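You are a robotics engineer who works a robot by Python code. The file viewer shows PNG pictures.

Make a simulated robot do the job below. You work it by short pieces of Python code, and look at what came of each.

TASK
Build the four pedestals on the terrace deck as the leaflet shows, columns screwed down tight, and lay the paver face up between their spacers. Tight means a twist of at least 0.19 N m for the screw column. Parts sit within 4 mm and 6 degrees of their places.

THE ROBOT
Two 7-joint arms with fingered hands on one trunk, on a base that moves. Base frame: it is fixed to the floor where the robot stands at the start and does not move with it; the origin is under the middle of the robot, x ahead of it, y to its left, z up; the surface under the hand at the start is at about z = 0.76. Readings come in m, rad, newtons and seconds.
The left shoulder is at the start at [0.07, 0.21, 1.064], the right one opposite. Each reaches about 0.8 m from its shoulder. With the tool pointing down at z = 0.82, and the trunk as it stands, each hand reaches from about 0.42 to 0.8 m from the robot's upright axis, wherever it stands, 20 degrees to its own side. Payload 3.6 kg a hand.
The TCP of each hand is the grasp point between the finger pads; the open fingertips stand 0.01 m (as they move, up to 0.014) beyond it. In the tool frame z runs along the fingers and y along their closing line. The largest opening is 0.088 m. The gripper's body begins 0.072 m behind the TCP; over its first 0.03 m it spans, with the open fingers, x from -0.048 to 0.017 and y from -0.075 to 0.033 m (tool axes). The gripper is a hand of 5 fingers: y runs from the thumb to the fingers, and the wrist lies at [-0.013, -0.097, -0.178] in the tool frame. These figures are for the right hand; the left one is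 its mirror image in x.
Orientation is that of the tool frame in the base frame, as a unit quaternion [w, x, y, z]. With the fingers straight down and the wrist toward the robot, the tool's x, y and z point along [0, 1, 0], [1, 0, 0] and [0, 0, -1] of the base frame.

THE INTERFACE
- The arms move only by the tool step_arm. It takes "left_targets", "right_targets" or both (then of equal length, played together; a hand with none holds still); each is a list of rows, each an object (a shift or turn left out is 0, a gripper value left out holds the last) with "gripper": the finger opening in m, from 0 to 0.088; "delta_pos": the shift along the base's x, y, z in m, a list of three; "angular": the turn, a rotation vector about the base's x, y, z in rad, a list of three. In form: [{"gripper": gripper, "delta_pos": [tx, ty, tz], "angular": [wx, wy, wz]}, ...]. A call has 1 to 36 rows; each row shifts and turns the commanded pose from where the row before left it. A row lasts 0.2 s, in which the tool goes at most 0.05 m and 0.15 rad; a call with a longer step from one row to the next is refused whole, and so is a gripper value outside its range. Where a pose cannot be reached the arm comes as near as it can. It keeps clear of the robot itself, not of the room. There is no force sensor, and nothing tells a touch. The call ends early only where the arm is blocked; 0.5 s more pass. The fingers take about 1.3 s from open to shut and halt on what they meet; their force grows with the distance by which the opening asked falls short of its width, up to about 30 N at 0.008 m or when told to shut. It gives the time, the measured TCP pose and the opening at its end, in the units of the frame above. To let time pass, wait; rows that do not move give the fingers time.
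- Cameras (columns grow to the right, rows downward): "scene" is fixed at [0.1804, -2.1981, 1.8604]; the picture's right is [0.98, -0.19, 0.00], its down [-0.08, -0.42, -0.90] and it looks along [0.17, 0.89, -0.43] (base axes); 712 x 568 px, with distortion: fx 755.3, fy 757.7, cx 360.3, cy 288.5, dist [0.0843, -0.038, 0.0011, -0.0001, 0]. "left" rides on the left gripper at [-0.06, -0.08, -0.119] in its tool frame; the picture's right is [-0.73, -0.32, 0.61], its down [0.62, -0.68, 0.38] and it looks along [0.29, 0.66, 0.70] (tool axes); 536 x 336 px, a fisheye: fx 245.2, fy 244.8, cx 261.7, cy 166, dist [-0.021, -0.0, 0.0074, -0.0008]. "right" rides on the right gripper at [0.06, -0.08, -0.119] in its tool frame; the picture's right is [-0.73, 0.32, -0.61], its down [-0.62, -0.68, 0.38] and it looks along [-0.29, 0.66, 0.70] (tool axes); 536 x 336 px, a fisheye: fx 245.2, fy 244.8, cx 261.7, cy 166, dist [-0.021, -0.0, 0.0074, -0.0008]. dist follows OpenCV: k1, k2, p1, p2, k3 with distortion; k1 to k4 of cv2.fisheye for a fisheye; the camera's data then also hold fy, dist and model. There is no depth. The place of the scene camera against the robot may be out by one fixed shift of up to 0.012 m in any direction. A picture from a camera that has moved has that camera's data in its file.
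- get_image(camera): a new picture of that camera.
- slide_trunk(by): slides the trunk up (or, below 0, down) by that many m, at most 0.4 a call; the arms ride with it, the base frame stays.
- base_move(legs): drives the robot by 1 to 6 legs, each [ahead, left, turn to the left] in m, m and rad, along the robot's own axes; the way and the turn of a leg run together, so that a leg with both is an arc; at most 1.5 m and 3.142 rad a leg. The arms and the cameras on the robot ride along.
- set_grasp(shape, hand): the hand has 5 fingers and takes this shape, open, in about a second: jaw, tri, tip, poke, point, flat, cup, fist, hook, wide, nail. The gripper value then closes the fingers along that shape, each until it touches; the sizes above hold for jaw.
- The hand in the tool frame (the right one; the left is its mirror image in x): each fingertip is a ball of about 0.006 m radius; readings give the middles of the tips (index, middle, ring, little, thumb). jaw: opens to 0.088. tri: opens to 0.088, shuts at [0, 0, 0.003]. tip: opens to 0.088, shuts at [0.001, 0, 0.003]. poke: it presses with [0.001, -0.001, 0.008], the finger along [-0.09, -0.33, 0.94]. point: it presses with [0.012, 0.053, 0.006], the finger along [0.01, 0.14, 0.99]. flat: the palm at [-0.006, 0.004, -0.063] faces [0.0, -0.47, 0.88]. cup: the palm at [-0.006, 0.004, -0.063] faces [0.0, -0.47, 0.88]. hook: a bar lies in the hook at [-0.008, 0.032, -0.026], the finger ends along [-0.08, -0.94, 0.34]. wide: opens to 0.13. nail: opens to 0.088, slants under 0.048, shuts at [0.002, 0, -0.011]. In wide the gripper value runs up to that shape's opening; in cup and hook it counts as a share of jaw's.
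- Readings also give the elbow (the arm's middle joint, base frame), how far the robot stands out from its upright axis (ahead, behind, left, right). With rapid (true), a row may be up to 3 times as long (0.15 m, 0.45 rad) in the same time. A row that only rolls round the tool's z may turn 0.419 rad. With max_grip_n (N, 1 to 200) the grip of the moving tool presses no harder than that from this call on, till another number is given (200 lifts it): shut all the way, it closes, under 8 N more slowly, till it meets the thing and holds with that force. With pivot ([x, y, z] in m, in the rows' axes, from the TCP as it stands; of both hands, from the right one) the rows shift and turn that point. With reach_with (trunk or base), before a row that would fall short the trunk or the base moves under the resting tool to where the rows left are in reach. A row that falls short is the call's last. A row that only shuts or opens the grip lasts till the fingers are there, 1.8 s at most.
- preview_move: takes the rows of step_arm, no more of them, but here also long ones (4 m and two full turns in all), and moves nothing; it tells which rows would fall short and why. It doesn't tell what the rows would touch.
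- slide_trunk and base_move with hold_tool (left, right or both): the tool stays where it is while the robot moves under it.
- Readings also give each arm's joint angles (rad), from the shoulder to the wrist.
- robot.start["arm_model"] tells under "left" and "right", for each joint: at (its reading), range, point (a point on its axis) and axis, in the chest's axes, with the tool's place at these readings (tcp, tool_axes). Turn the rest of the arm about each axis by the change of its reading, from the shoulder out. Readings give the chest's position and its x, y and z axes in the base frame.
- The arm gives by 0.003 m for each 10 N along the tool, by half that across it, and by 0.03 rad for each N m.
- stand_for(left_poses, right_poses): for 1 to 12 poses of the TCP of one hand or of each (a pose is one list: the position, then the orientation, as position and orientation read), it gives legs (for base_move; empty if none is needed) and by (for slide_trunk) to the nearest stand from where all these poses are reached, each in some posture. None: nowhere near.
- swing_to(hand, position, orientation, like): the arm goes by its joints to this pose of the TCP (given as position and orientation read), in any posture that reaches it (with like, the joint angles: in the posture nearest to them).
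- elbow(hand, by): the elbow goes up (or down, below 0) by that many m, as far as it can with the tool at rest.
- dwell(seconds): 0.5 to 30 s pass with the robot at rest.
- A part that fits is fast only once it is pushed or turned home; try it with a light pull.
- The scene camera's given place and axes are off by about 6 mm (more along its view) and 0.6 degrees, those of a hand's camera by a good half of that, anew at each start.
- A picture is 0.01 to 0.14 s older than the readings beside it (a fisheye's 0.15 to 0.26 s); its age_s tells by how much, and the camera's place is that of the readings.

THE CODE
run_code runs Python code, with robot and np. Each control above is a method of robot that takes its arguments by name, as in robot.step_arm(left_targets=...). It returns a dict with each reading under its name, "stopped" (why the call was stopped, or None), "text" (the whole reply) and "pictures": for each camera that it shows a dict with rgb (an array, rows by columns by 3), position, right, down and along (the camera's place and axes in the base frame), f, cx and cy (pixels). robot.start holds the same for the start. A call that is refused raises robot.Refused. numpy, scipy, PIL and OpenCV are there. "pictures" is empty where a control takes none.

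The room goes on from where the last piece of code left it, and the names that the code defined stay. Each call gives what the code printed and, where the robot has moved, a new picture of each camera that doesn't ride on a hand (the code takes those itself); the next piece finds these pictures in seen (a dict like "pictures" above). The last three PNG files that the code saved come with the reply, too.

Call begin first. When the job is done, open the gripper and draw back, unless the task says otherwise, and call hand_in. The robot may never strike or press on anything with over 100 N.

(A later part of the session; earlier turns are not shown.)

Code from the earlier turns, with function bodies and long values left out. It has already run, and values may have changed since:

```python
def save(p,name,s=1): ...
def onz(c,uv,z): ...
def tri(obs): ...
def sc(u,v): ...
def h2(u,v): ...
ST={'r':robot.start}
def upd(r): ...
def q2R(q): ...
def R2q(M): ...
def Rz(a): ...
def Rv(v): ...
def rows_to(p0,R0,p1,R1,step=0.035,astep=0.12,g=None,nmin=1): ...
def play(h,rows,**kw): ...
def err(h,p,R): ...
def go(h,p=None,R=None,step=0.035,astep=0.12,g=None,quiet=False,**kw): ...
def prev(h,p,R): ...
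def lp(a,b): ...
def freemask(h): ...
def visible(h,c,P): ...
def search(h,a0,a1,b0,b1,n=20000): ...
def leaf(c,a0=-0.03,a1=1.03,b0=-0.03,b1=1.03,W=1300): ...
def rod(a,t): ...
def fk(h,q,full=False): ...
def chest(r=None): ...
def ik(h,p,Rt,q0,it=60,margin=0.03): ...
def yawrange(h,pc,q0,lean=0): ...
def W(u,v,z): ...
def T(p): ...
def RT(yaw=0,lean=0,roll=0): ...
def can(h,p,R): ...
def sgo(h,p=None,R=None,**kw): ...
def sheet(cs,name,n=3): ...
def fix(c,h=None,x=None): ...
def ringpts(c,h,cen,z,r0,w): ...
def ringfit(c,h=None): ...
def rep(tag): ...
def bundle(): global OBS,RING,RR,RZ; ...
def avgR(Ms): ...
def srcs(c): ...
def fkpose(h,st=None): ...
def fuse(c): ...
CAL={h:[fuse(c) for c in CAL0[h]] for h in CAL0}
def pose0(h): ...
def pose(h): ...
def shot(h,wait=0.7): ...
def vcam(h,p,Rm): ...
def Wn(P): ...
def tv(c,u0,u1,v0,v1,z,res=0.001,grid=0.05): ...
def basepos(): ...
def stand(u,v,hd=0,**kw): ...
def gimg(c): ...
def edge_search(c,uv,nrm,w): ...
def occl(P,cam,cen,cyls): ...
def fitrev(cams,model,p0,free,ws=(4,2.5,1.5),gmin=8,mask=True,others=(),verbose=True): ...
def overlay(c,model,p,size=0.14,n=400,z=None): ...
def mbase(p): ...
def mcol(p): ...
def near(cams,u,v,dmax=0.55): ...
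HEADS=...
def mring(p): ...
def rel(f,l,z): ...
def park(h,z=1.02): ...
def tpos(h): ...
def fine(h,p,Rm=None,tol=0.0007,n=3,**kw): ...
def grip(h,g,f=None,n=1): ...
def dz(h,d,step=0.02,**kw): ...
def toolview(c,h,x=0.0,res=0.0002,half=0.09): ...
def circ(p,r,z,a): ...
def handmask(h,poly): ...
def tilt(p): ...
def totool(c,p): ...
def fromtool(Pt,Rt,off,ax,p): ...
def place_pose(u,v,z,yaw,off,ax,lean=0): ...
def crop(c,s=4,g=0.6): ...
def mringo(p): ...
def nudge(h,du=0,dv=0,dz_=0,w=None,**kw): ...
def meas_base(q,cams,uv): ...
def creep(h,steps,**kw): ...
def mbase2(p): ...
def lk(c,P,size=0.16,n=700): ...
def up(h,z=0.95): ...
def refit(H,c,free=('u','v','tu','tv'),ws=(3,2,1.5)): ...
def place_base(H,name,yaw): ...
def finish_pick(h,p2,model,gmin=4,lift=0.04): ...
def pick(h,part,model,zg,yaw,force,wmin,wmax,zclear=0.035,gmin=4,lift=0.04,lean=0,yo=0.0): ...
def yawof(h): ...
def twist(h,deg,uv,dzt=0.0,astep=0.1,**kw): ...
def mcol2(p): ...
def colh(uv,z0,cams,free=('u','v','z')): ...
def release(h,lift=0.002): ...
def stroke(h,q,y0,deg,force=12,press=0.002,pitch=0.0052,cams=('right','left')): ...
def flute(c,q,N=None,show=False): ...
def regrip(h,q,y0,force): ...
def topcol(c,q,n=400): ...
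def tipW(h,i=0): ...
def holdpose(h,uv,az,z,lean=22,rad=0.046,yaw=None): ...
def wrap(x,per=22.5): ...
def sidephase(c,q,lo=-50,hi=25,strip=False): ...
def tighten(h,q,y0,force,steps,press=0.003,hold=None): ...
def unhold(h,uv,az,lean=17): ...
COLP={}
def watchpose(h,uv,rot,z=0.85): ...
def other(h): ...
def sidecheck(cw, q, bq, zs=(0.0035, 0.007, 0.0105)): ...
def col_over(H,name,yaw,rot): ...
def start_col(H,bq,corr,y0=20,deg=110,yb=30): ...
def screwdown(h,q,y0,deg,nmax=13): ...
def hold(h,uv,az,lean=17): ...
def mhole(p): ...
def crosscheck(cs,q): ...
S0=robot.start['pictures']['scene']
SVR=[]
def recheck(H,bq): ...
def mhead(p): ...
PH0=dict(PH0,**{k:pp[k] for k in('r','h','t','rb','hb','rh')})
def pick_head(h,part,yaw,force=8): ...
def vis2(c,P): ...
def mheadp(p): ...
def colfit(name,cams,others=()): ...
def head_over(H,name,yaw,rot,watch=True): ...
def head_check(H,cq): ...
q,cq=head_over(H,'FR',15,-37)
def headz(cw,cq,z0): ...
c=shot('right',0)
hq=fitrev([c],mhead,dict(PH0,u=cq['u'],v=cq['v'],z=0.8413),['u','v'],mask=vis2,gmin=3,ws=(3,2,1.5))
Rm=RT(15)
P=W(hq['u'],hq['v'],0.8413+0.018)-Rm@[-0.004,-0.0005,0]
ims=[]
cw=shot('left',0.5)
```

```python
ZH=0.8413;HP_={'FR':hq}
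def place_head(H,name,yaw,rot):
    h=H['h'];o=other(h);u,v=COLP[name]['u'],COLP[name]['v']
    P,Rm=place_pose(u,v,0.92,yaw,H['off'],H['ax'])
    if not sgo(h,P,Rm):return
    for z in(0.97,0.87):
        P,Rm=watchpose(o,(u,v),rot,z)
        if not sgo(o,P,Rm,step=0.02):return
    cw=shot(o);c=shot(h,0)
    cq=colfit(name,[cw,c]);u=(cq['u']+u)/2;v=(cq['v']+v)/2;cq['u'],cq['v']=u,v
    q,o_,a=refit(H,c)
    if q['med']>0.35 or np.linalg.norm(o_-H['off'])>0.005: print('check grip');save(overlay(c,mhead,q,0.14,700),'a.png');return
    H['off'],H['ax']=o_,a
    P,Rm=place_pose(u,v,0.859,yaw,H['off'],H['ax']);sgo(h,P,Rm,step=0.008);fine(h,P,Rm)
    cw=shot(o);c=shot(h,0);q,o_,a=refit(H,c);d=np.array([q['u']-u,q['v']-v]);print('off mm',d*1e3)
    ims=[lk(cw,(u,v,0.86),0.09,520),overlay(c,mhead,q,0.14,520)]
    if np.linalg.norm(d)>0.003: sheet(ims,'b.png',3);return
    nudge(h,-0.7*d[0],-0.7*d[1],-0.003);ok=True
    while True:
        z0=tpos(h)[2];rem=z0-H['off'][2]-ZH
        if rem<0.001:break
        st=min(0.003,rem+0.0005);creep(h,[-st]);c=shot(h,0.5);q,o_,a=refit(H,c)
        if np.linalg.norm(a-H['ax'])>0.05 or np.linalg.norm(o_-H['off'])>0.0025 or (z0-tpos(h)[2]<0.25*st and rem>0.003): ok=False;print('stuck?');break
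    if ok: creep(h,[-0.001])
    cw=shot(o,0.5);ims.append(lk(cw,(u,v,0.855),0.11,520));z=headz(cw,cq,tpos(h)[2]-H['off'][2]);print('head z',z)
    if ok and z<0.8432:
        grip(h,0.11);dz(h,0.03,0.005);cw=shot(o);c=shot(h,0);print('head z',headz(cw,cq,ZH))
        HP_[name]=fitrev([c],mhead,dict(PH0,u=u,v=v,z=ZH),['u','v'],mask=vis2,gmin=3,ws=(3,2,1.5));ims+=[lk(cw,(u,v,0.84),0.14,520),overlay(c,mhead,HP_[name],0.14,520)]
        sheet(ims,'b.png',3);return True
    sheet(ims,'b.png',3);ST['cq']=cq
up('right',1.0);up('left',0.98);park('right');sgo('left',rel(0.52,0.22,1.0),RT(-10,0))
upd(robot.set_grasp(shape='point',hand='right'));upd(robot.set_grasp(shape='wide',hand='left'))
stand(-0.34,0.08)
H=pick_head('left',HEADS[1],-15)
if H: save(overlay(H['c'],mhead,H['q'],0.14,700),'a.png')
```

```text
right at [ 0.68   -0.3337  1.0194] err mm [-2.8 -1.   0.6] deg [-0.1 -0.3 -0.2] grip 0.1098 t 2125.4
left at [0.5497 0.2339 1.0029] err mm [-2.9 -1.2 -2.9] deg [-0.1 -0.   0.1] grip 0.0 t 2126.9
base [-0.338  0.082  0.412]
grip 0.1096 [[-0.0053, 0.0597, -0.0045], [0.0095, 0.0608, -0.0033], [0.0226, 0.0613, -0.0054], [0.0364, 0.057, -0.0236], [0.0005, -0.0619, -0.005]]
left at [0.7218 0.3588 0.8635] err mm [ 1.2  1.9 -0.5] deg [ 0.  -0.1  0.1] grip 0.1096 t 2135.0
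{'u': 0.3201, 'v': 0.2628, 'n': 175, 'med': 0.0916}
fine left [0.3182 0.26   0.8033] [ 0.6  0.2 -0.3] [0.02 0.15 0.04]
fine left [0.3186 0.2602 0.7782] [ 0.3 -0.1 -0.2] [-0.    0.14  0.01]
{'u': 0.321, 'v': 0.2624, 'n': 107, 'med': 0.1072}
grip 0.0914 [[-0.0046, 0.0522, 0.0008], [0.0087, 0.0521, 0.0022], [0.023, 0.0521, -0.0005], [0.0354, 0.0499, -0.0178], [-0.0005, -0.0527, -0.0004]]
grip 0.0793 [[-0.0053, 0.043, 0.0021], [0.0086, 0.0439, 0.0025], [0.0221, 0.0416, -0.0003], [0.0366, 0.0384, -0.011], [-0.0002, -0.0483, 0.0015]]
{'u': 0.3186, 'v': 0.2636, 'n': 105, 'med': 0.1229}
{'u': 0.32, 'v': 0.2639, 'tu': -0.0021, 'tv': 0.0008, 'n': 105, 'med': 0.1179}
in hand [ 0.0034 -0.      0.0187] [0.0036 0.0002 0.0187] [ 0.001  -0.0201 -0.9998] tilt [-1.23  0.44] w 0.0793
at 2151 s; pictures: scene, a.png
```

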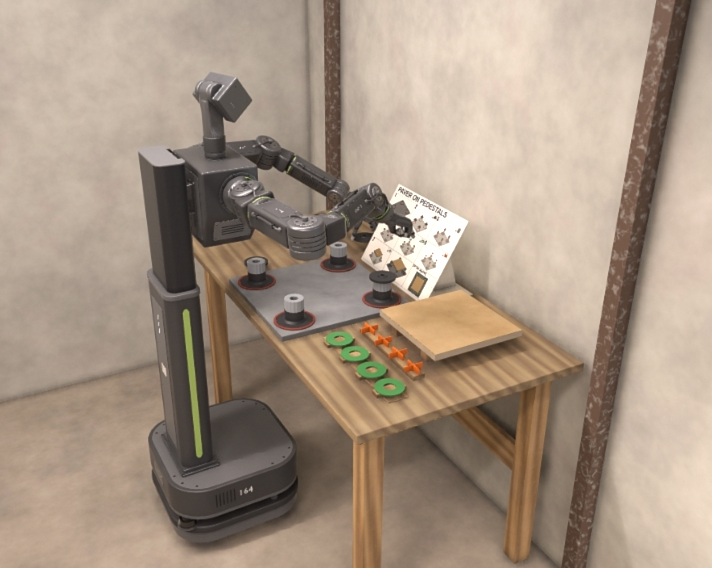

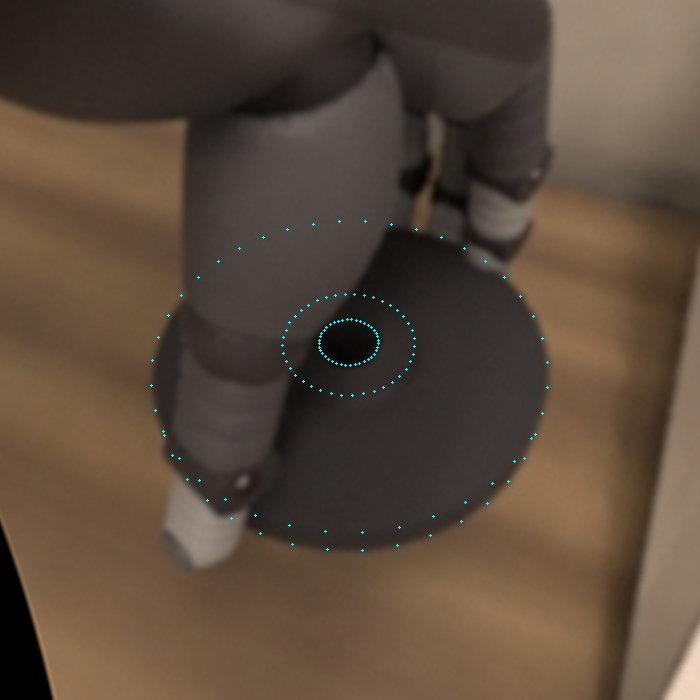

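```python
sgo('left',W(0.28,0.28,0.88),step=0.015);sgo('left',W(0.2,0.27,0.95),step=0.02)
stand(-0.41,0.03)
print(place_head(H,'FL',-15,-40))
```

```text
left at [0.6768 0.3603 0.8784] err mm [1.6 3.8 1.6] deg [-0.2 -0.4 -0. ] grip 0.0792 t 2152.4
left at [0.6053 0.3349 0.9518] err mm [-0.3 -4.3 -1.8] deg [-0.  0. -0.] grip 0.0783 t 2154.2
base [-0.408  0.029  0.698]
left at [0.5942 0.1996 0.9381] err mm [ 0.9 -0.5  0.6] deg [ 0.2  0.1 -0.2] grip 0.0775 t 2157.5
right at [0.6067 0.0131 0.9697] err mm [-1.  -0.2  0.3] deg [-0.1  0.1 -0. ] grip 0.0 t 2161.1
right at [0.6066 0.0127 0.8704] err mm [-0.8  0.3 -0.4] deg [-0.   0.1 -0.1] grip 0.0 t 2162.6
{'u': 0.1515, 'v': 0.1505, 'z': 0.8031, 'n': 233, 'med': 0.2279}
{'u': 0.1509, 'v': 0.1512, 'tu': -0.0002, 'tv': 0.0023, 'n': 103, 'med': 0.106}
refit [0.0035 0.0002 0.0187] [ 0.017  -0.0261 -0.9995] tilt [-0.11  1.31]
left at [0.5969 0.1983 0.8797] err mm [-1.7  0.3 -2. ] deg [-0.2  0.   0.3] grip 0.0743 t 2165.4
fine left [0.1524 0.1457 0.8787] [-1.7  0.8 -1. ] [ 0.02  0.34 -0.07]
{'u': 0.1535, 'v': 0.1503, 'tu': -0.0005, 'tv': -0.0014, 'n': 106, 'med': 0.1026}
refit [0.0043 0.0007 0.0187] [ 0.0016 -0.0216 -0.9998] tilt [-0.3  -0.82]
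off mm [ 1.8093 -0.4386]
 dz -0.003 [0.1505 0.1471 0.8726] 0.0778 [0.0038, 0.0034, 0.0003, -0.011, 0.0023]
{'u': 0.1508, 'v': 0.1515, 'tu': 0.001, 'tv': 0.0, 'n': 103, 'med': 0.1384}
refit [ 0.0039 -0.0002  0.0188] [ 0.0195 -0.0107 -0.9998] tilt [0.58 0.02]
 dz -0.003 [0.1504 0.1475 0.8702] 0.0746 [0.0038, 0.0034, 0.0004, -0.011, 0.0018]
{'u': 0.1525, 'v': 0.152, 'tu': 0.0002, 'tv': 0.0017, 'n': 105, 'med': 0.0797}
refit [0.0044 0.0007 0.0187] [ 0.0342 -0.0228 -0.9992] tilt [0.12 0.95]
 dz -0.003 [0.1502 0.1469 0.8666] 0.0785 [0.0038, 0.0034, -0.0002, -0.011, 0.0015]
{'u': 0.1511, 'v': 0.1518, 'tu': -0.0007, 'tv': -0.0018, 'n': 104, 'med': 0.143}
refit [0.0047 0.     0.0188] [-0.0031 -0.023  -0.9997] tilt [-0.43 -1.06]
 dz -0.003 [0.1516 0.1467 0.8624] 0.0782 [0.0038, 0.0028, -0.0002, -0.011, 0.002]
{'u': 0.1517, 'v': 0.1514, 'tu': -0.0007, 'tv': -0.002, 'n': 99, 'med': 0.1517}
refit [ 0.0043 -0.0004  0.0188] [-0.0032 -0.0216 -0.9998] tilt [-0.39 -1.12]
 dz -0.0029418217882404836 [0.1509 0.1465 0.86  ] 0.0777 [0.0038, 0.003, -0.0002, -0.011, 0.0017]
{'u': 0.1516, 'v': 0.1515, 'tu': -0.0006, 'tv': -0.0009, 'n': 102, 'med': 0.13}
refit [ 0.0045 -0.      0.0188] [ 0.0072 -0.0235 -0.9997] tilt [-0.32 -0.54]
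 dz -0.001 [0.1508 0.1468 0.8599] 0.0777 [0.0038, 0.003, -0.0002, -0.011, 0.0017]
head z 0.8417241721553026
grip 0.1085 [[-0.0049, 0.0615, -0.0044], [0.0088, 0.0612, -0.0035], [0.0231, 0.0615, -0.0061], [0.0347, 0.0553, -0.0205], [-0.0005, -0.0614, -0.0051]]
head z 0.8415587462500436
{'u': 0.1507, 'v': 0.1511, 'n': 161, 'med': 0.1278}
True
at 2185 s; pictures: scene, b.png
```

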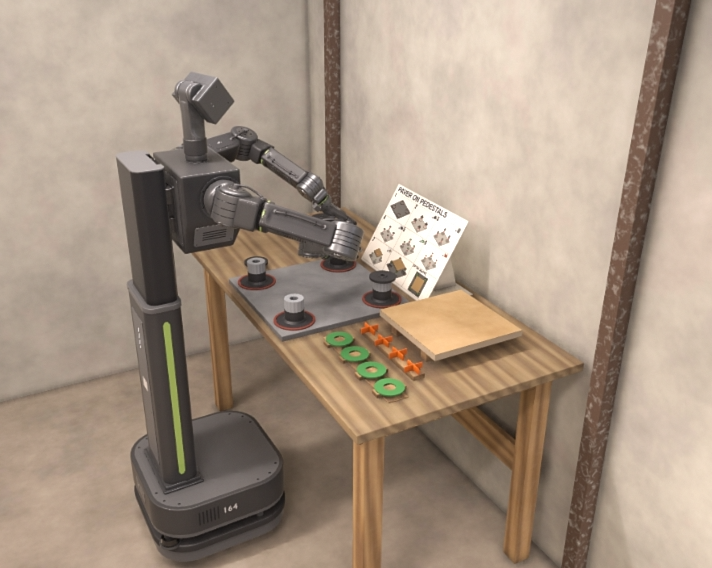

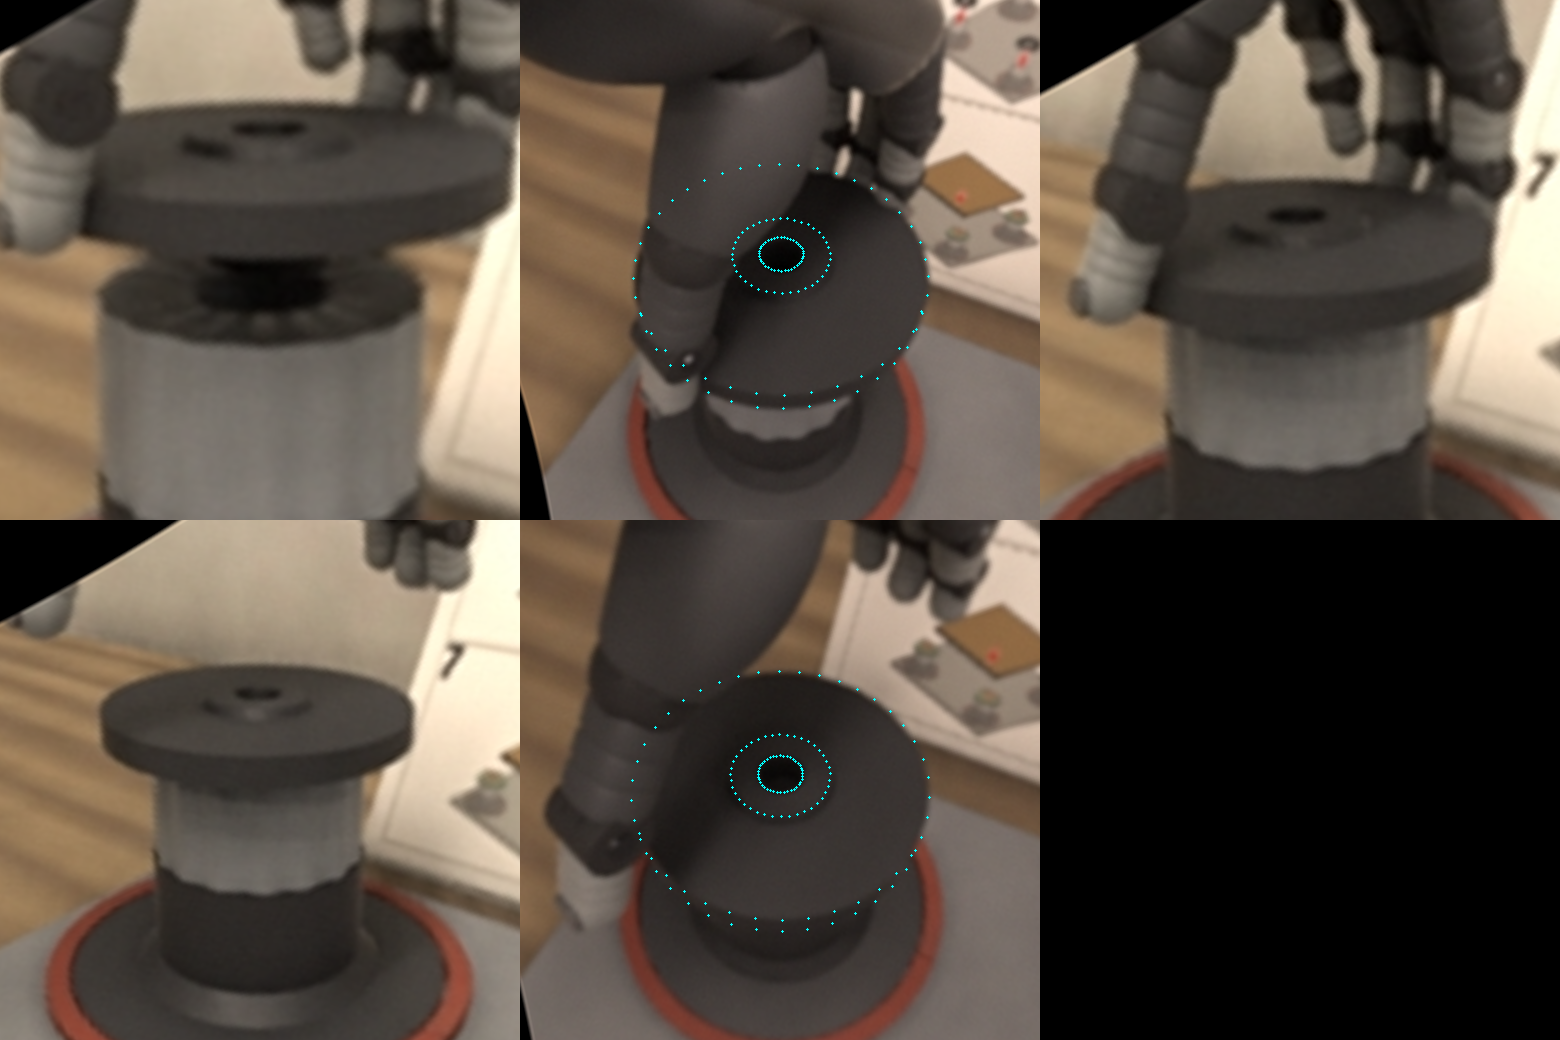

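```python
up('left',1.0);up('right',0.98);park('right');sgo('left',rel(0.52,0.25,1.0),RT(0,0))
stand(-0.36,0.33)
H=pick_head('left',HEADS[2],5)
if H:
    save(overlay(H['c'],mhead,H['q'],0.14,700),'a.png')
    up('left',0.9);sgo('left',rel(0.53,0.15,0.98),RT(0),step=0.025)
    stand(-0.70,0.25);stand(-0.70,-0.27)
    print(place_head(H,'NR',-10,-10))
```

```text
right at [ 0.6552 -0.2764  1.016 ] err mm [ 0.6 -0.4  4. ] deg [-0.1  0.1 -0.1] grip 0.0 t 2191.4
left at [0.5173 0.3162 0.9993] err mm [-3.6  2.3  0.7] deg [ 0.  -0.   0.1] grip 0.1085 t 2192.9
base [-0.362  0.328 -0.391]
left at [0.6121 0.6883 0.8633] err mm [-1.2 -3.9 -0.3] deg [ 0.  -0.2  0.3] grip 0.1085 t 2197.4
{'u': 0.3113, 'v': 0.6048, 'n': 173, 'med': 0.0999}
fine left [0.3113 0.6018 0.8039] [-0.2 -0.2 -0.9] [ 0.12 -0.15 -0.14]
fine left [0.3112 0.6018 0.7769] [-0.1 -0.1  1.1] [0.24 0.13 0.  ]
{'u': 0.3107, 'v': 0.6046, 'n': 100, 'med': 0.1239}
grip 0.0894 [[-0.0051, 0.0501, 0.0018], [0.0093, 0.0525, 0.0022], [0.0233, 0.0525, -0.0008], [0.0364, 0.0505, -0.0165], [-0.0001, -0.0521, 0.0013]]
grip 0.0747 [[-0.0056, 0.044, 0.0028], [0.01, 0.0439, 0.0028], [0.0237, 0.0413, 0.0002], [0.0361, 0.0381, -0.0102], [0.0005, -0.0464, 0.0021]]
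{'u': 0.3102, 'v': 0.6057, 'n': 101, 'med': 0.104}
{'u': 0.31, 'v': 0.6048, 'tu': 0.0003, 'tv': 0.0047, 'n': 82, 'med': 0.121}
in hand [ 0.0036 -0.0002  0.0167] [ 0.003  -0.0006  0.0167] [ 0.0417  0.006  -0.9991] tilt [0.15 2.69] w 0.074
left at [0.514  0.5146 0.98  ] err mm [-0.1  1.9  0. ] deg [-0.2 -0.2 -0.1] grip 0.0744 t 2219.4
base [-0.689  0.248 -0.161]
base [-0.703 -0.266 -0.448]
left at [ 0.3927 -0.1821  0.9364] err mm [ 2.5 -0.2  0.2] deg [ 0.1 -0.2  0.1] grip 0.0737 t 2226.1
right at [ 0.5    -0.3349  0.9736] err mm [-1.4 -2.6 -3.6] deg [-0.2 -0.1  0.1] grip 0.0 t 2230.9
right at [ 0.4969 -0.3385  0.8686] err mm [1.8 0.9 1.4] deg [ 0.4 -0.2  0.1] grip 0.0 t 2233.2
{'u': -0.1529, 'v': -0.1533, 'z': 0.8019, 'n': 228, 'med': 0.2415}
{'u': -0.1562, 'v': -0.1517, 'tu': 0.0023, 'tv': 0.0017, 'n': 105, 'med': 0.1451}
refit [ 0.0028 -0.0014  0.0167] [ 0.0594  0.0245 -0.9979] tilt [1.34 0.97]
left at [ 0.3962 -0.181   0.8748] err mm [-0.1 -1.4  0.8] deg [ 0.2  0.  -0.3] grip 0.0751 t 2236.2
fine left [-0.1532 -0.1569  0.875 ] [0.3 0.  0.6] [-0.26 -0.    0.07]
{'u': -0.1541, 'v': -0.1534, 'tu': 0.0012, 'tv': 0.0011, 'n': 99, 'med': 0.1257}
refit [ 0.002  -0.0019  0.0167] [ 0.0766  0.0353 -0.9964] tilt [0.69 0.6 ]
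off mm [-0.9438 -0.3304]
 dz -0.003 [-0.1521 -0.1561  0.8698] 0.0742 [0.0031, 0.003, 0.0009, -0.0102, 0.0021]
{'u': -0.1532, 'v': -0.153, 'tu': 0.0017, 'tv': 0.0008, 'n': 99, 'med': 0.1618}
refit [ 0.0019 -0.002   0.0167] [ 0.0742  0.041  -0.9964] tilt [0.95 0.46]
 dz -0.003 [-0.1525 -0.1563  0.8663] 0.0741 [0.0031, 0.0028, 0.0009, -0.0102, 0.0023]
{'u': -0.1532, 'v': -0.1529, 'tu': 0.0011, 'tv': 0.0008, 'n': 99, 'med': 0.1738}
refit [ 0.0023 -0.0018  0.0167] [ 0.0745  0.035  -0.9966] tilt [0.64 0.47]
 dz -0.003 [-0.1525 -0.1562  0.8638] 0.0741 [0.0031, 0.0028, 0.0009, -0.0102, 0.0023]
{'u': -0.1527, 'v': -0.1528, 'tu': 0.0004, 'tv': 0.0007, 'n': 101, 'med': 0.1483}
refit [ 0.0024 -0.0016  0.0167] [ 0.0723  0.0298 -0.9969] tilt [0.25 0.43]
 dz -0.003 [-0.1531 -0.1558  0.8607] 0.0739 [0.0031, 0.0028, 0.0009, -0.0102, 0.0027]
{'u': -0.1536, 'v': -0.1526, 'tu': 0.0006, 'tv': 0.0006, 'n': 104, 'med': 0.1436}
refit [ 0.0022 -0.0016  0.0167] [ 0.0701  0.031  -0.9971] tilt [0.37 0.33]
 dz -0.003 [-0.1535 -0.1556  0.8582] 0.0739 [0.0031, 0.0028, 0.0009, -0.0102, 0.0018]
{'u': -0.1538, 'v': -0.152, 'tu': 0.0009, 'tv': 0.0003, 'n': 100, 'med': 0.123}
refit [ 0.0024 -0.0016  0.0167] [ 0.0692  0.0338 -0.997 ] tilt [0.53 0.16]
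 dz -0.001 [-0.1524 -0.1568  0.8577] 0.0739 [0.0031, 0.0028, 0.0009, -0.0102, 0.0023]
head z 0.8415417368339038
grip 0.1092 [[-0.0058, 0.0599, -0.0036], [0.0104, 0.0615, -0.0029], [0.0221, 0.0614, -0.0052], [0.0359, 0.0561, -0.0217], [0.0001, -0.0602, -0.0041]]
head z 0.8413303818648786
{'u': -0.1518, 'v': -0.1527, 'n': 140, 'med': 0.2123}
True
at 2254 s; pictures: scene, a.png, b.png
```

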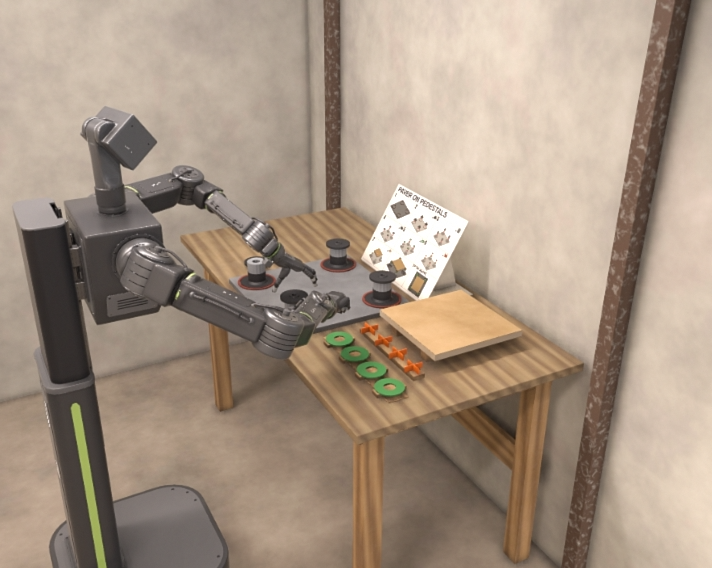

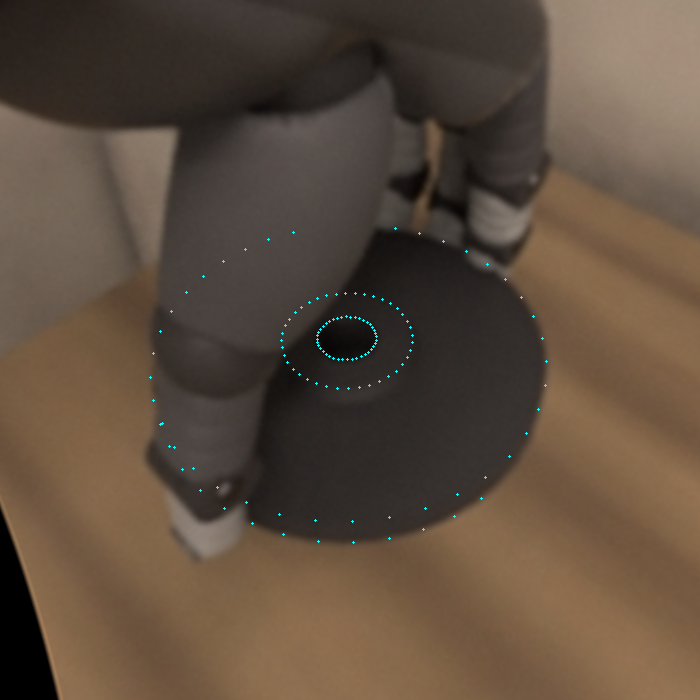

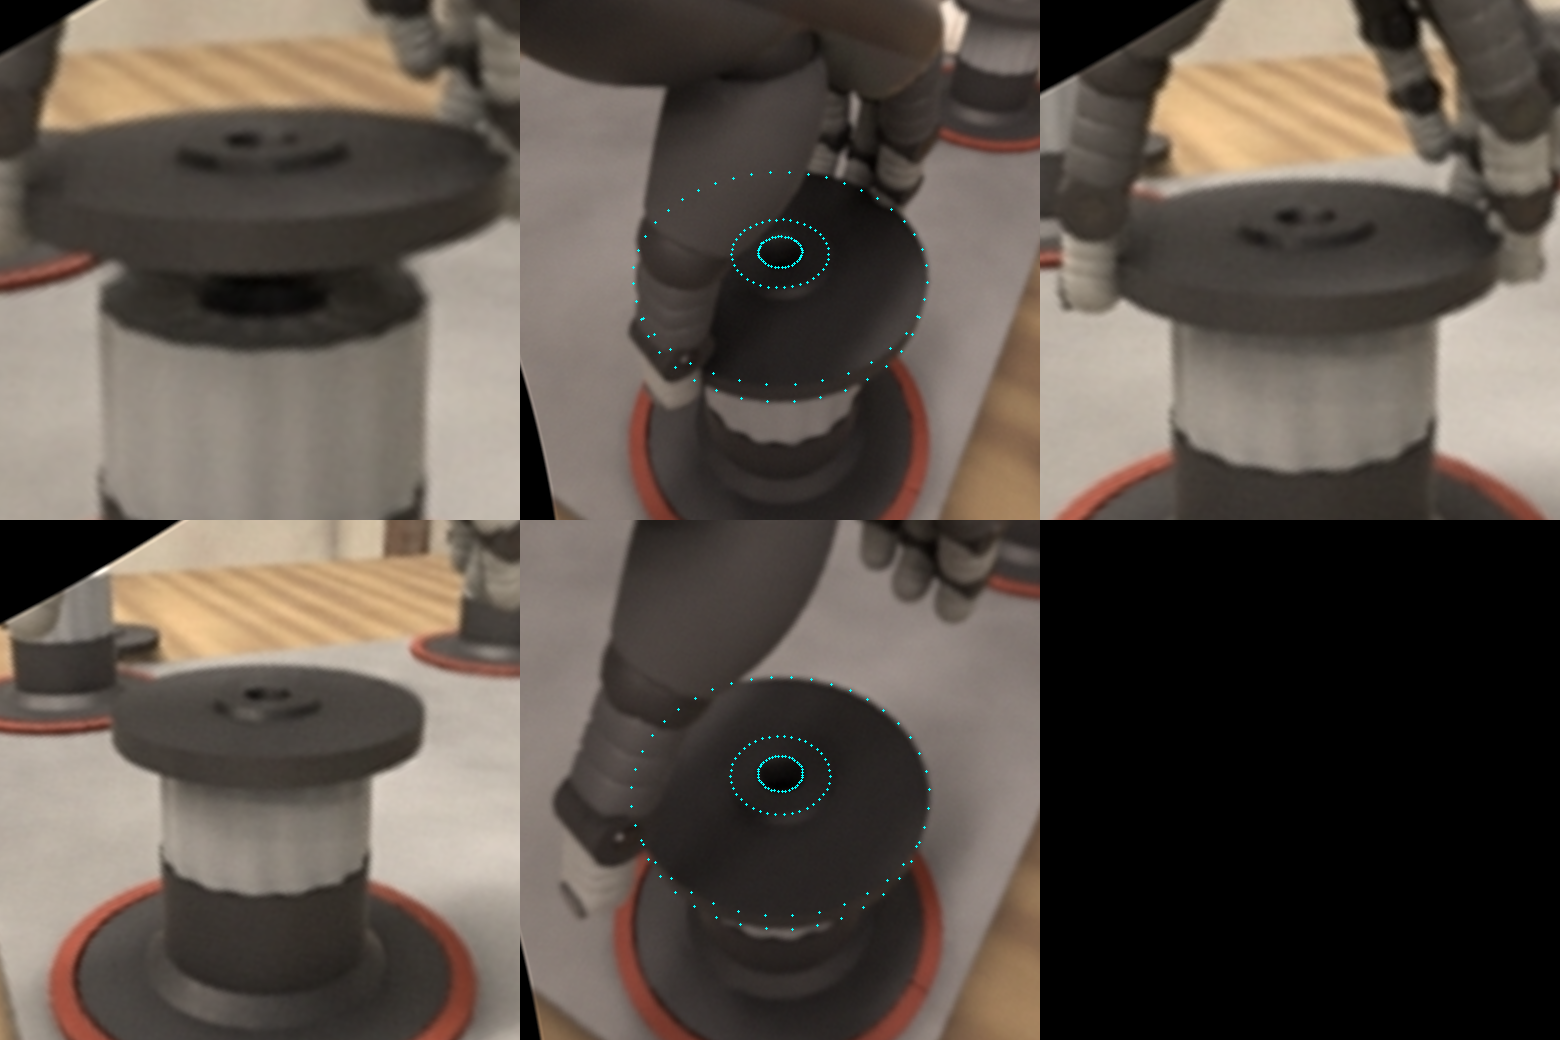

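```python
up('left',1.0);up('right',0.98);park('right');sgo('left',rel(0.54,0.2,1.0),RT(0,0))
stand(-0.69,0.05)
H=pick_head('left',HEADS[0],-10)
if H:
    save(overlay(H['c'],mhead,H['q'],0.14,700),'a.png')
    up('left',0.94)
    print(place_head(H,'NL',-10,3))
```

```text
right at [ 0.462  -0.6599  1.0175] err mm [-4.   2.2  2.5] deg [-0.2  0.4 -0.1] grip 0.0 t 2259.1
left at [ 0.3605 -0.103   0.998 ] err mm [1.1 1.4 2. ] deg [0.1 0.1 0.1] grip 0.1092 t 2260.3
base [-0.694  0.055 -0.219]
left at [0.3151 0.2836 0.8626] err mm [-0.5 -2.1  0.4] deg [-0.1  0.2 -0.1] grip 0.1092 t 2264.6
{'u': -0.0931, 'v': 0.31, 'n': 180, 'med': 0.1166}
fine left [-0.0946  0.3071  0.8032] [ 0.5  0.2 -0.2] [-0.01  0.15 -0.06]
fine left [-0.0939  0.3065  0.7782] [-0.4  0.5 -0.2] [-0.03 -0.01 -0.04]
{'u': -0.0929, 'v': 0.31, 'n': 105, 'med': 0.1417}
grip 0.0897 [[-0.0045, 0.0522, 0.0001], [0.0096, 0.0524, 0.0012], [0.0233, 0.053, -0.0017], [0.0364, 0.0496, -0.0171], [-0.0004, -0.0525, 0.0]]
grip 0.0786 [[-0.0046, 0.0427, 0.0029], [0.01, 0.0438, 0.0029], [0.0225, 0.0406, -0.0005], [0.0355, 0.0377, -0.0106], [-0.0004, -0.0479, 0.0024]]
{'u': -0.0952, 'v': 0.3104, 'n': 103, 'med': 0.1188}
{'u': -0.0941, 'v': 0.3111, 'tu': -0.0017, 'tv': -0.0024, 'n': 101, 'med': 0.1119}
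in hand [ 0.004  -0.0016  0.0183] [ 0.0046 -0.0014  0.0183] [-0.0264 -0.0143 -0.9995] tilt [-0.99 -1.4 ] w 0.0789
left at [0.3038 0.1095 0.9409] err mm [ 2.7 -0.  -2.5] deg [ 0.3 -0.   0.3] grip 0.079 t 2284.9
right at [ 0.4424 -0.018   0.9705] err mm [-0.6  0.1 -0.5] deg [-0.1 -0.1 -0.3] grip 0.0 t 2289.3
right at [ 0.4413 -0.0164  0.8702] err mm [ 0.5 -1.6 -0.2] deg [-0.  -0.1  0.1] grip 0.0 t 2291.0
{'u': -0.1517, 'v': 0.1522, 'z': 0.8033, 'n': 237, 'med': 0.2732}
{'u': -0.1555, 'v': 0.153, 'tu': 0.0011, 'tv': 0.0044, 'n': 101, 'med': 0.1187}
refit [ 0.0037 -0.0017  0.0183] [ 0.0127 -0.0129 -0.9998] tilt [0.63 2.52]
left at [0.3099 0.1096 0.873 ] err mm [-2.9 -0.   4.2] deg [-0.2  0.   0. ] grip 0.0788 t 2294.1
fine left [-0.1501  0.1485  0.8775] [-0.3 -0.4 -0.3] [-0.17 -0.02 -0.01]
{'u': -0.1515, 'v': 0.1527, 'tu': 0.0013, 'tv': -0.001, 'n': 102, 'med': 0.1924}
refit [ 0.0037 -0.0018  0.0183] [ 0.0078  0.002  -1.    ] tilt [ 0.73 -0.58]
off mm [0.2939 0.3159]
 dz -0.003 [-0.1515  0.148   0.8711] 0.0754 [0.0029, 0.0035, -0.0007, -0.0106, 0.0021]
{'u': -0.1529, 'v': 0.1524, 'tu': 0.0013, 'tv': -0.0003, 'n': 106, 'med': 0.1106}
refit [ 0.0038 -0.0017  0.0183] [ 0.0065 -0.0021 -1.    ] tilt [ 0.73 -0.2 ]
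 dz -0.003 [-0.1508  0.1473  0.8688] 0.0754 [0.0029, 0.0035, -0.0007, -0.0106, 0.0025]
{'u': -0.1525, 'v': 0.1526, 'tu': -0.0011, 'tv': -0.0045, 'n': 104, 'med': 0.1299}
refit [ 0.0042 -0.0018  0.0183] [-0.0387 -0.0182 -0.9991] tilt [-0.61 -2.59]
stuck?
head z 0.8488247131993568
None
at 2304 s; pictures: scene, a.png, b.png
```

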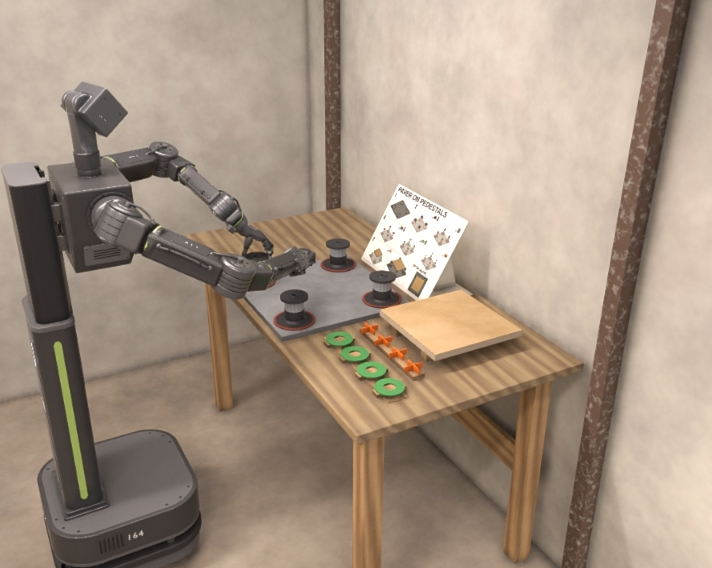

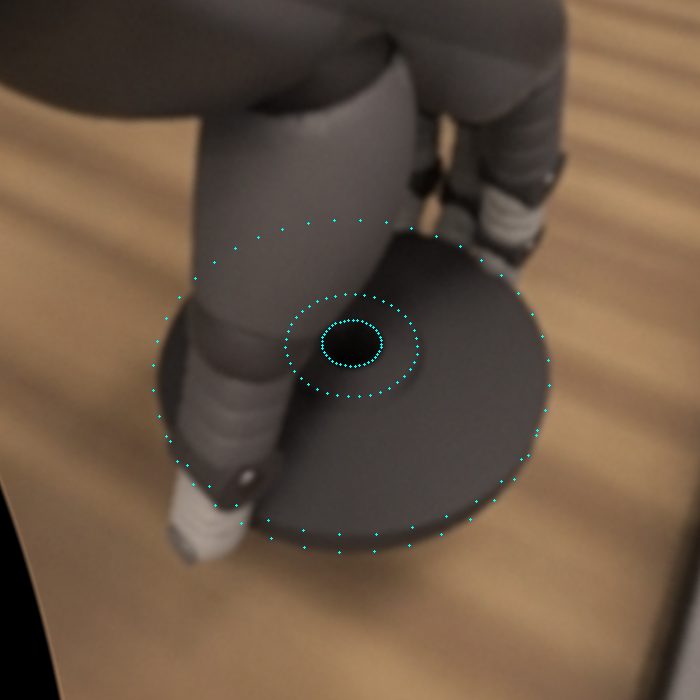

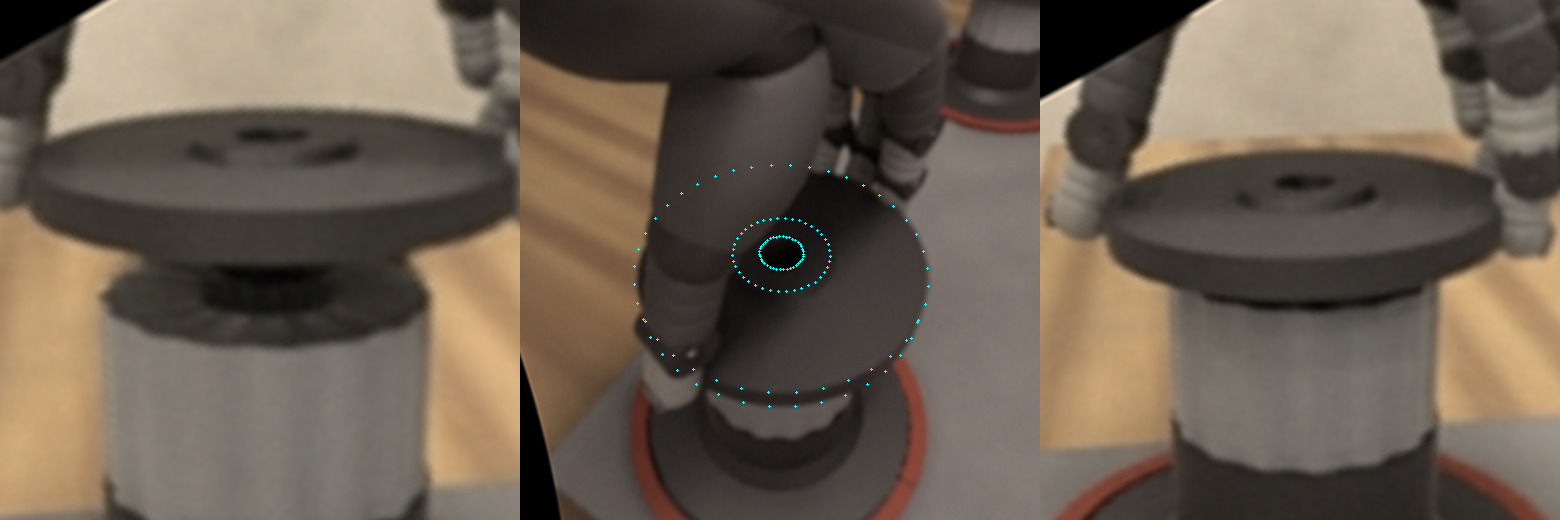

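```python
cq=ST['cq'];u,v=cq['u'],cq['v'];ims=[]
for d in(-0.003,-0.003,-0.003,-0.001):
    creep('left',[d]);cw=shot('right',0.5);z=headz(cw,cq,tpos('left')[2]-H['off'][2]);print('head z',z)
ims.append(lk(cw,(u,v,0.855),0.11,520))
if z<0.8432:
    grip('left',0.11);dz('left',0.03,0.005);cw=shot('right');c=shot('left',0);print('head z',headz(cw,cq,ZH))
    HP_['NL']=fitrev([c],mhead,dict(PH0,u=u,v=v,z=ZH),['u','v'],mask=vis2,gmin=3,ws=(3,2,1.5));ims+=[lk(cw,(u,v,0.84),0.14,520),overlay(c,mhead,HP_['NL'],0.14,520)]
sheet(ims,'b.png',3)
# shim and spacer geometry from earlier pictures
cs=[SVR[3],SVR[4],SVR[5]]
sheet([lk(c,P,0.13,500) for P in((-0.081,-0.402,0.775),(0.018,-0.39,0.78)) for c in cs]+[lk(S0,(-0.095,-0.46,0.775),0.3,500)],'a.png',3)
```

```text
dz -0.003 [-0.1508  0.1478  0.8653] 0.0784 [0.0026, 0.0037, 0.0, -0.0106, 0.0021]
head z 0.8460125490558904
 dz -0.003 [-0.1506  0.1479  0.8626] 0.0758 [0.0028, 0.0037, -0.0009, -0.0106, 0.0026]
head z 0.8441085759169672
 dz -0.003 [-0.1509  0.1487  0.8613] 0.0791 [0.0028, 0.0039, -0.0009, -0.0106, 0.0025]
head z 0.8416912215680067
 dz -0.001 [-0.1503  0.1481  0.8601] 0.076 [0.0028, 0.0039, -0.0009, -0.0106, 0.0025]
head z 0.84176198857757
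grip 0.1092 [[-0.0052, 0.0596, -0.0032], [0.0101, 0.0612, -0.003], [0.0237, 0.0618, -0.006], [0.0358, 0.0577, -0.0247], [0.0003, -0.0617, -0.0055]]
head z 0.841501888275006
{'u': -0.1514, 'v': 0.1528, 'n': 148, 'med': 0.1588}
at 2314 s; pictures: scene, b.png, a.png
```

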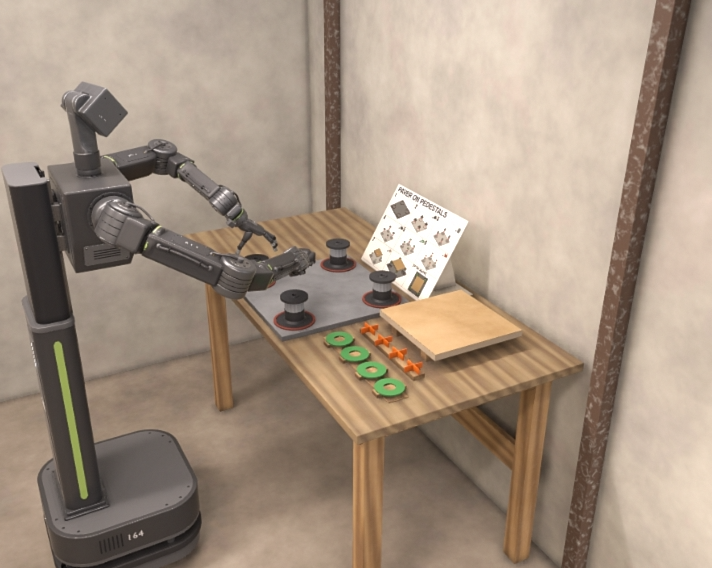

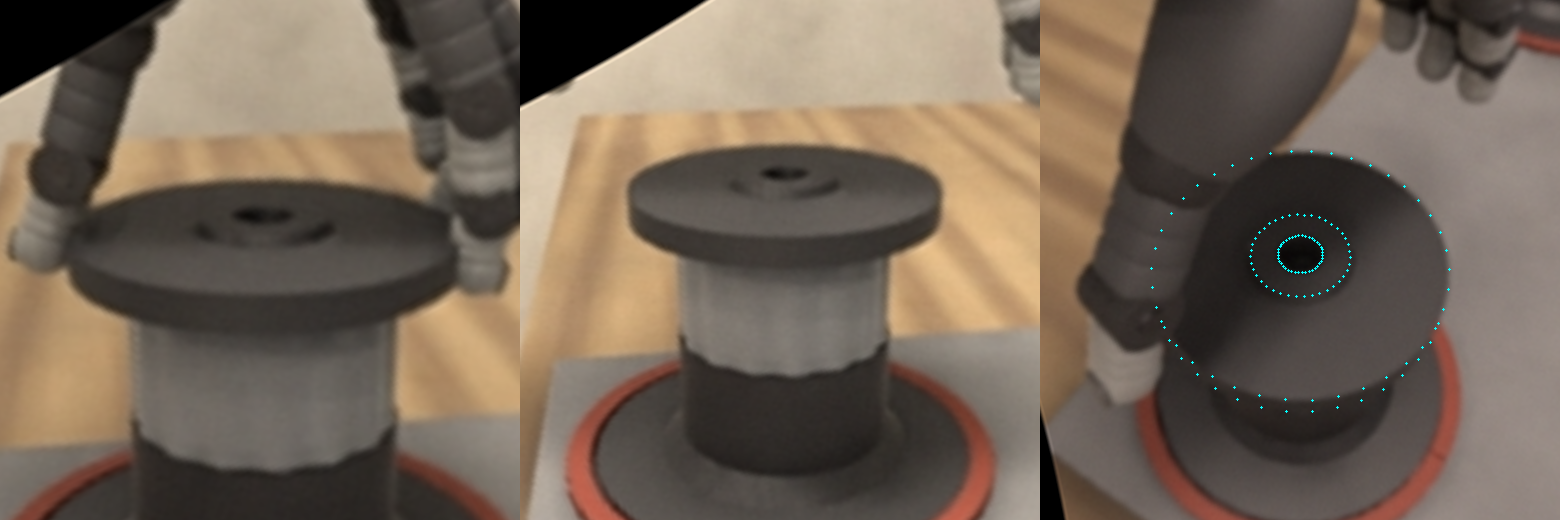

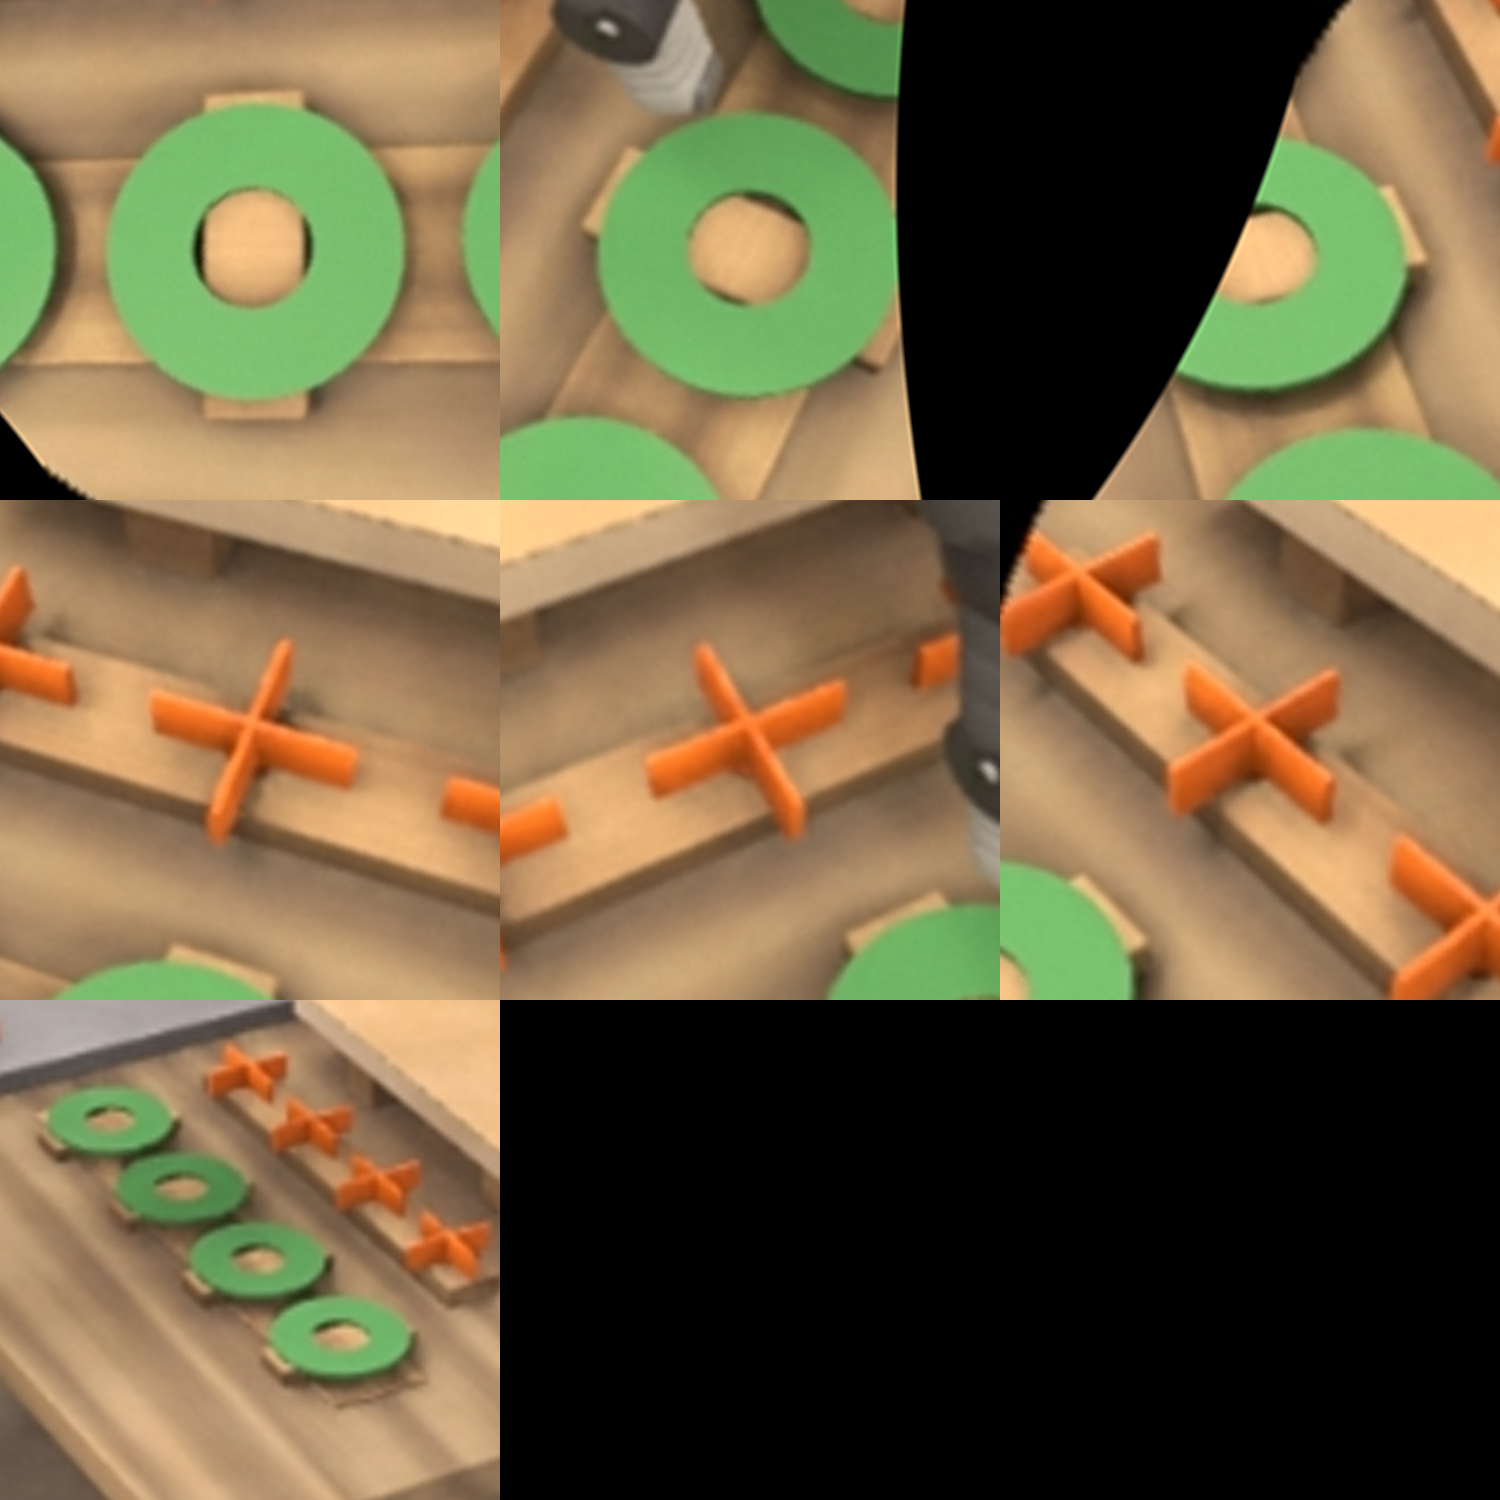

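```python
def mshim(p):
    z=p['z'];return [(p['r'],z+p['t'],'far'),(p['r'],z,'near'),(p['rh'],z+p['t'],'near'),(p['rh'],z,'far')],[]
def greenimg(c):
    c=dict(c);im=c['rgb'].astype(np.float32);g=(im[...,1]-im[...,0]);c['fl']=np.dstack([g,g,g])*0.8+np.sqrt(im+4)*3;return c
RS=[greenimg(c) for c in SVR]+[greenimg(c) for c in CAL['right']]
PS=fitrev(near(RS,-0.081,-0.402,0.36),mshim,dict(u=-0.081,v=-0.402,z=0.775,t=0.003,r=0.0385,rh=0.0155),['u','v','z','t','r','rh'],ws=(3,2,1.5))
SH=[fitrev(near(RS,-0.081,v,0.42),mshim,dict(PS,v=v),['u','v','z'],ws=(4,2,1.5)) for v in(-0.309,-0.402,-0.497,-0.591)]
up('left',1.0);up('right',0.98);park('left');sgo('right',rel(0.53,-0.2,1.0),RT(20,0))
upd(robot.set_grasp(shape='point',hand='left'));upd(robot.set_grasp(shape='tri',hand='right'));grip('right',0.088)
stand(-0.62,-0.22)
s0=SH[0]
sgo('right',W(s0['u'],s0['v'],0.86),RT(45))
c=greenimg(shot('right'));p=fitrev([c],mshim,s0,['u','v'],mask=vis2,ws=(4,2,1.5))
save(overlay(c,mshim,p,0.14,700),'a.png')
```

```text
{'u': -0.0801, 'v': -0.4025, 'z': 0.774, 't': 0.0009, 'r': 0.04, 'rh': 0.0163, 'n': 539, 'med': 0.1836}
{'u': -0.08, 'v': -0.3077, 'z': 0.7745, 'n': 657, 'med': 0.2027}
{'u': -0.0801, 'v': -0.4025, 'z': 0.7742, 'n': 690, 'med': 0.2274}
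{'u': -0.0803, 'v': -0.4976, 'z': 0.7741, 'n': 454, 'med': 0.1793}
{'u': -0.0804, 'v': -0.5927, 'z': 0.774, 'n': 273, 'med': 0.145}
left at [0.1579 0.3373 1.0186] err mm [1.3 3.4 1.4] deg [-0.   0.  -0.2] grip 0.1092 t 2320.4
right at [ 0.3833 -0.1775  1.0012] err mm [-1.2  0.9 -1.2] deg [-0.1  0.5 -0. ] grip 0.0 t 2322.2
grip 0.082 [[0.008, 0.0503, 0.002], [-0.0077, 0.0504, 0.0034], [-0.02, -0.0056, -0.0459], [-0.0299, -0.0072, -0.052], [0.0007, -0.0504, 0.0008]]
base [-0.617 -0.219 -0.677]
right at [ 0.5103 -0.305   0.8618] err mm [ 0.5  0.7 -1.8] deg [0.1 0.2 0.2] grip 0.082 t 2330.5
{'u': -0.0811, 'v': -0.3078, 'n': 122, 'med': 0.1944}
at 2331 s; pictures: scene, a.png
```

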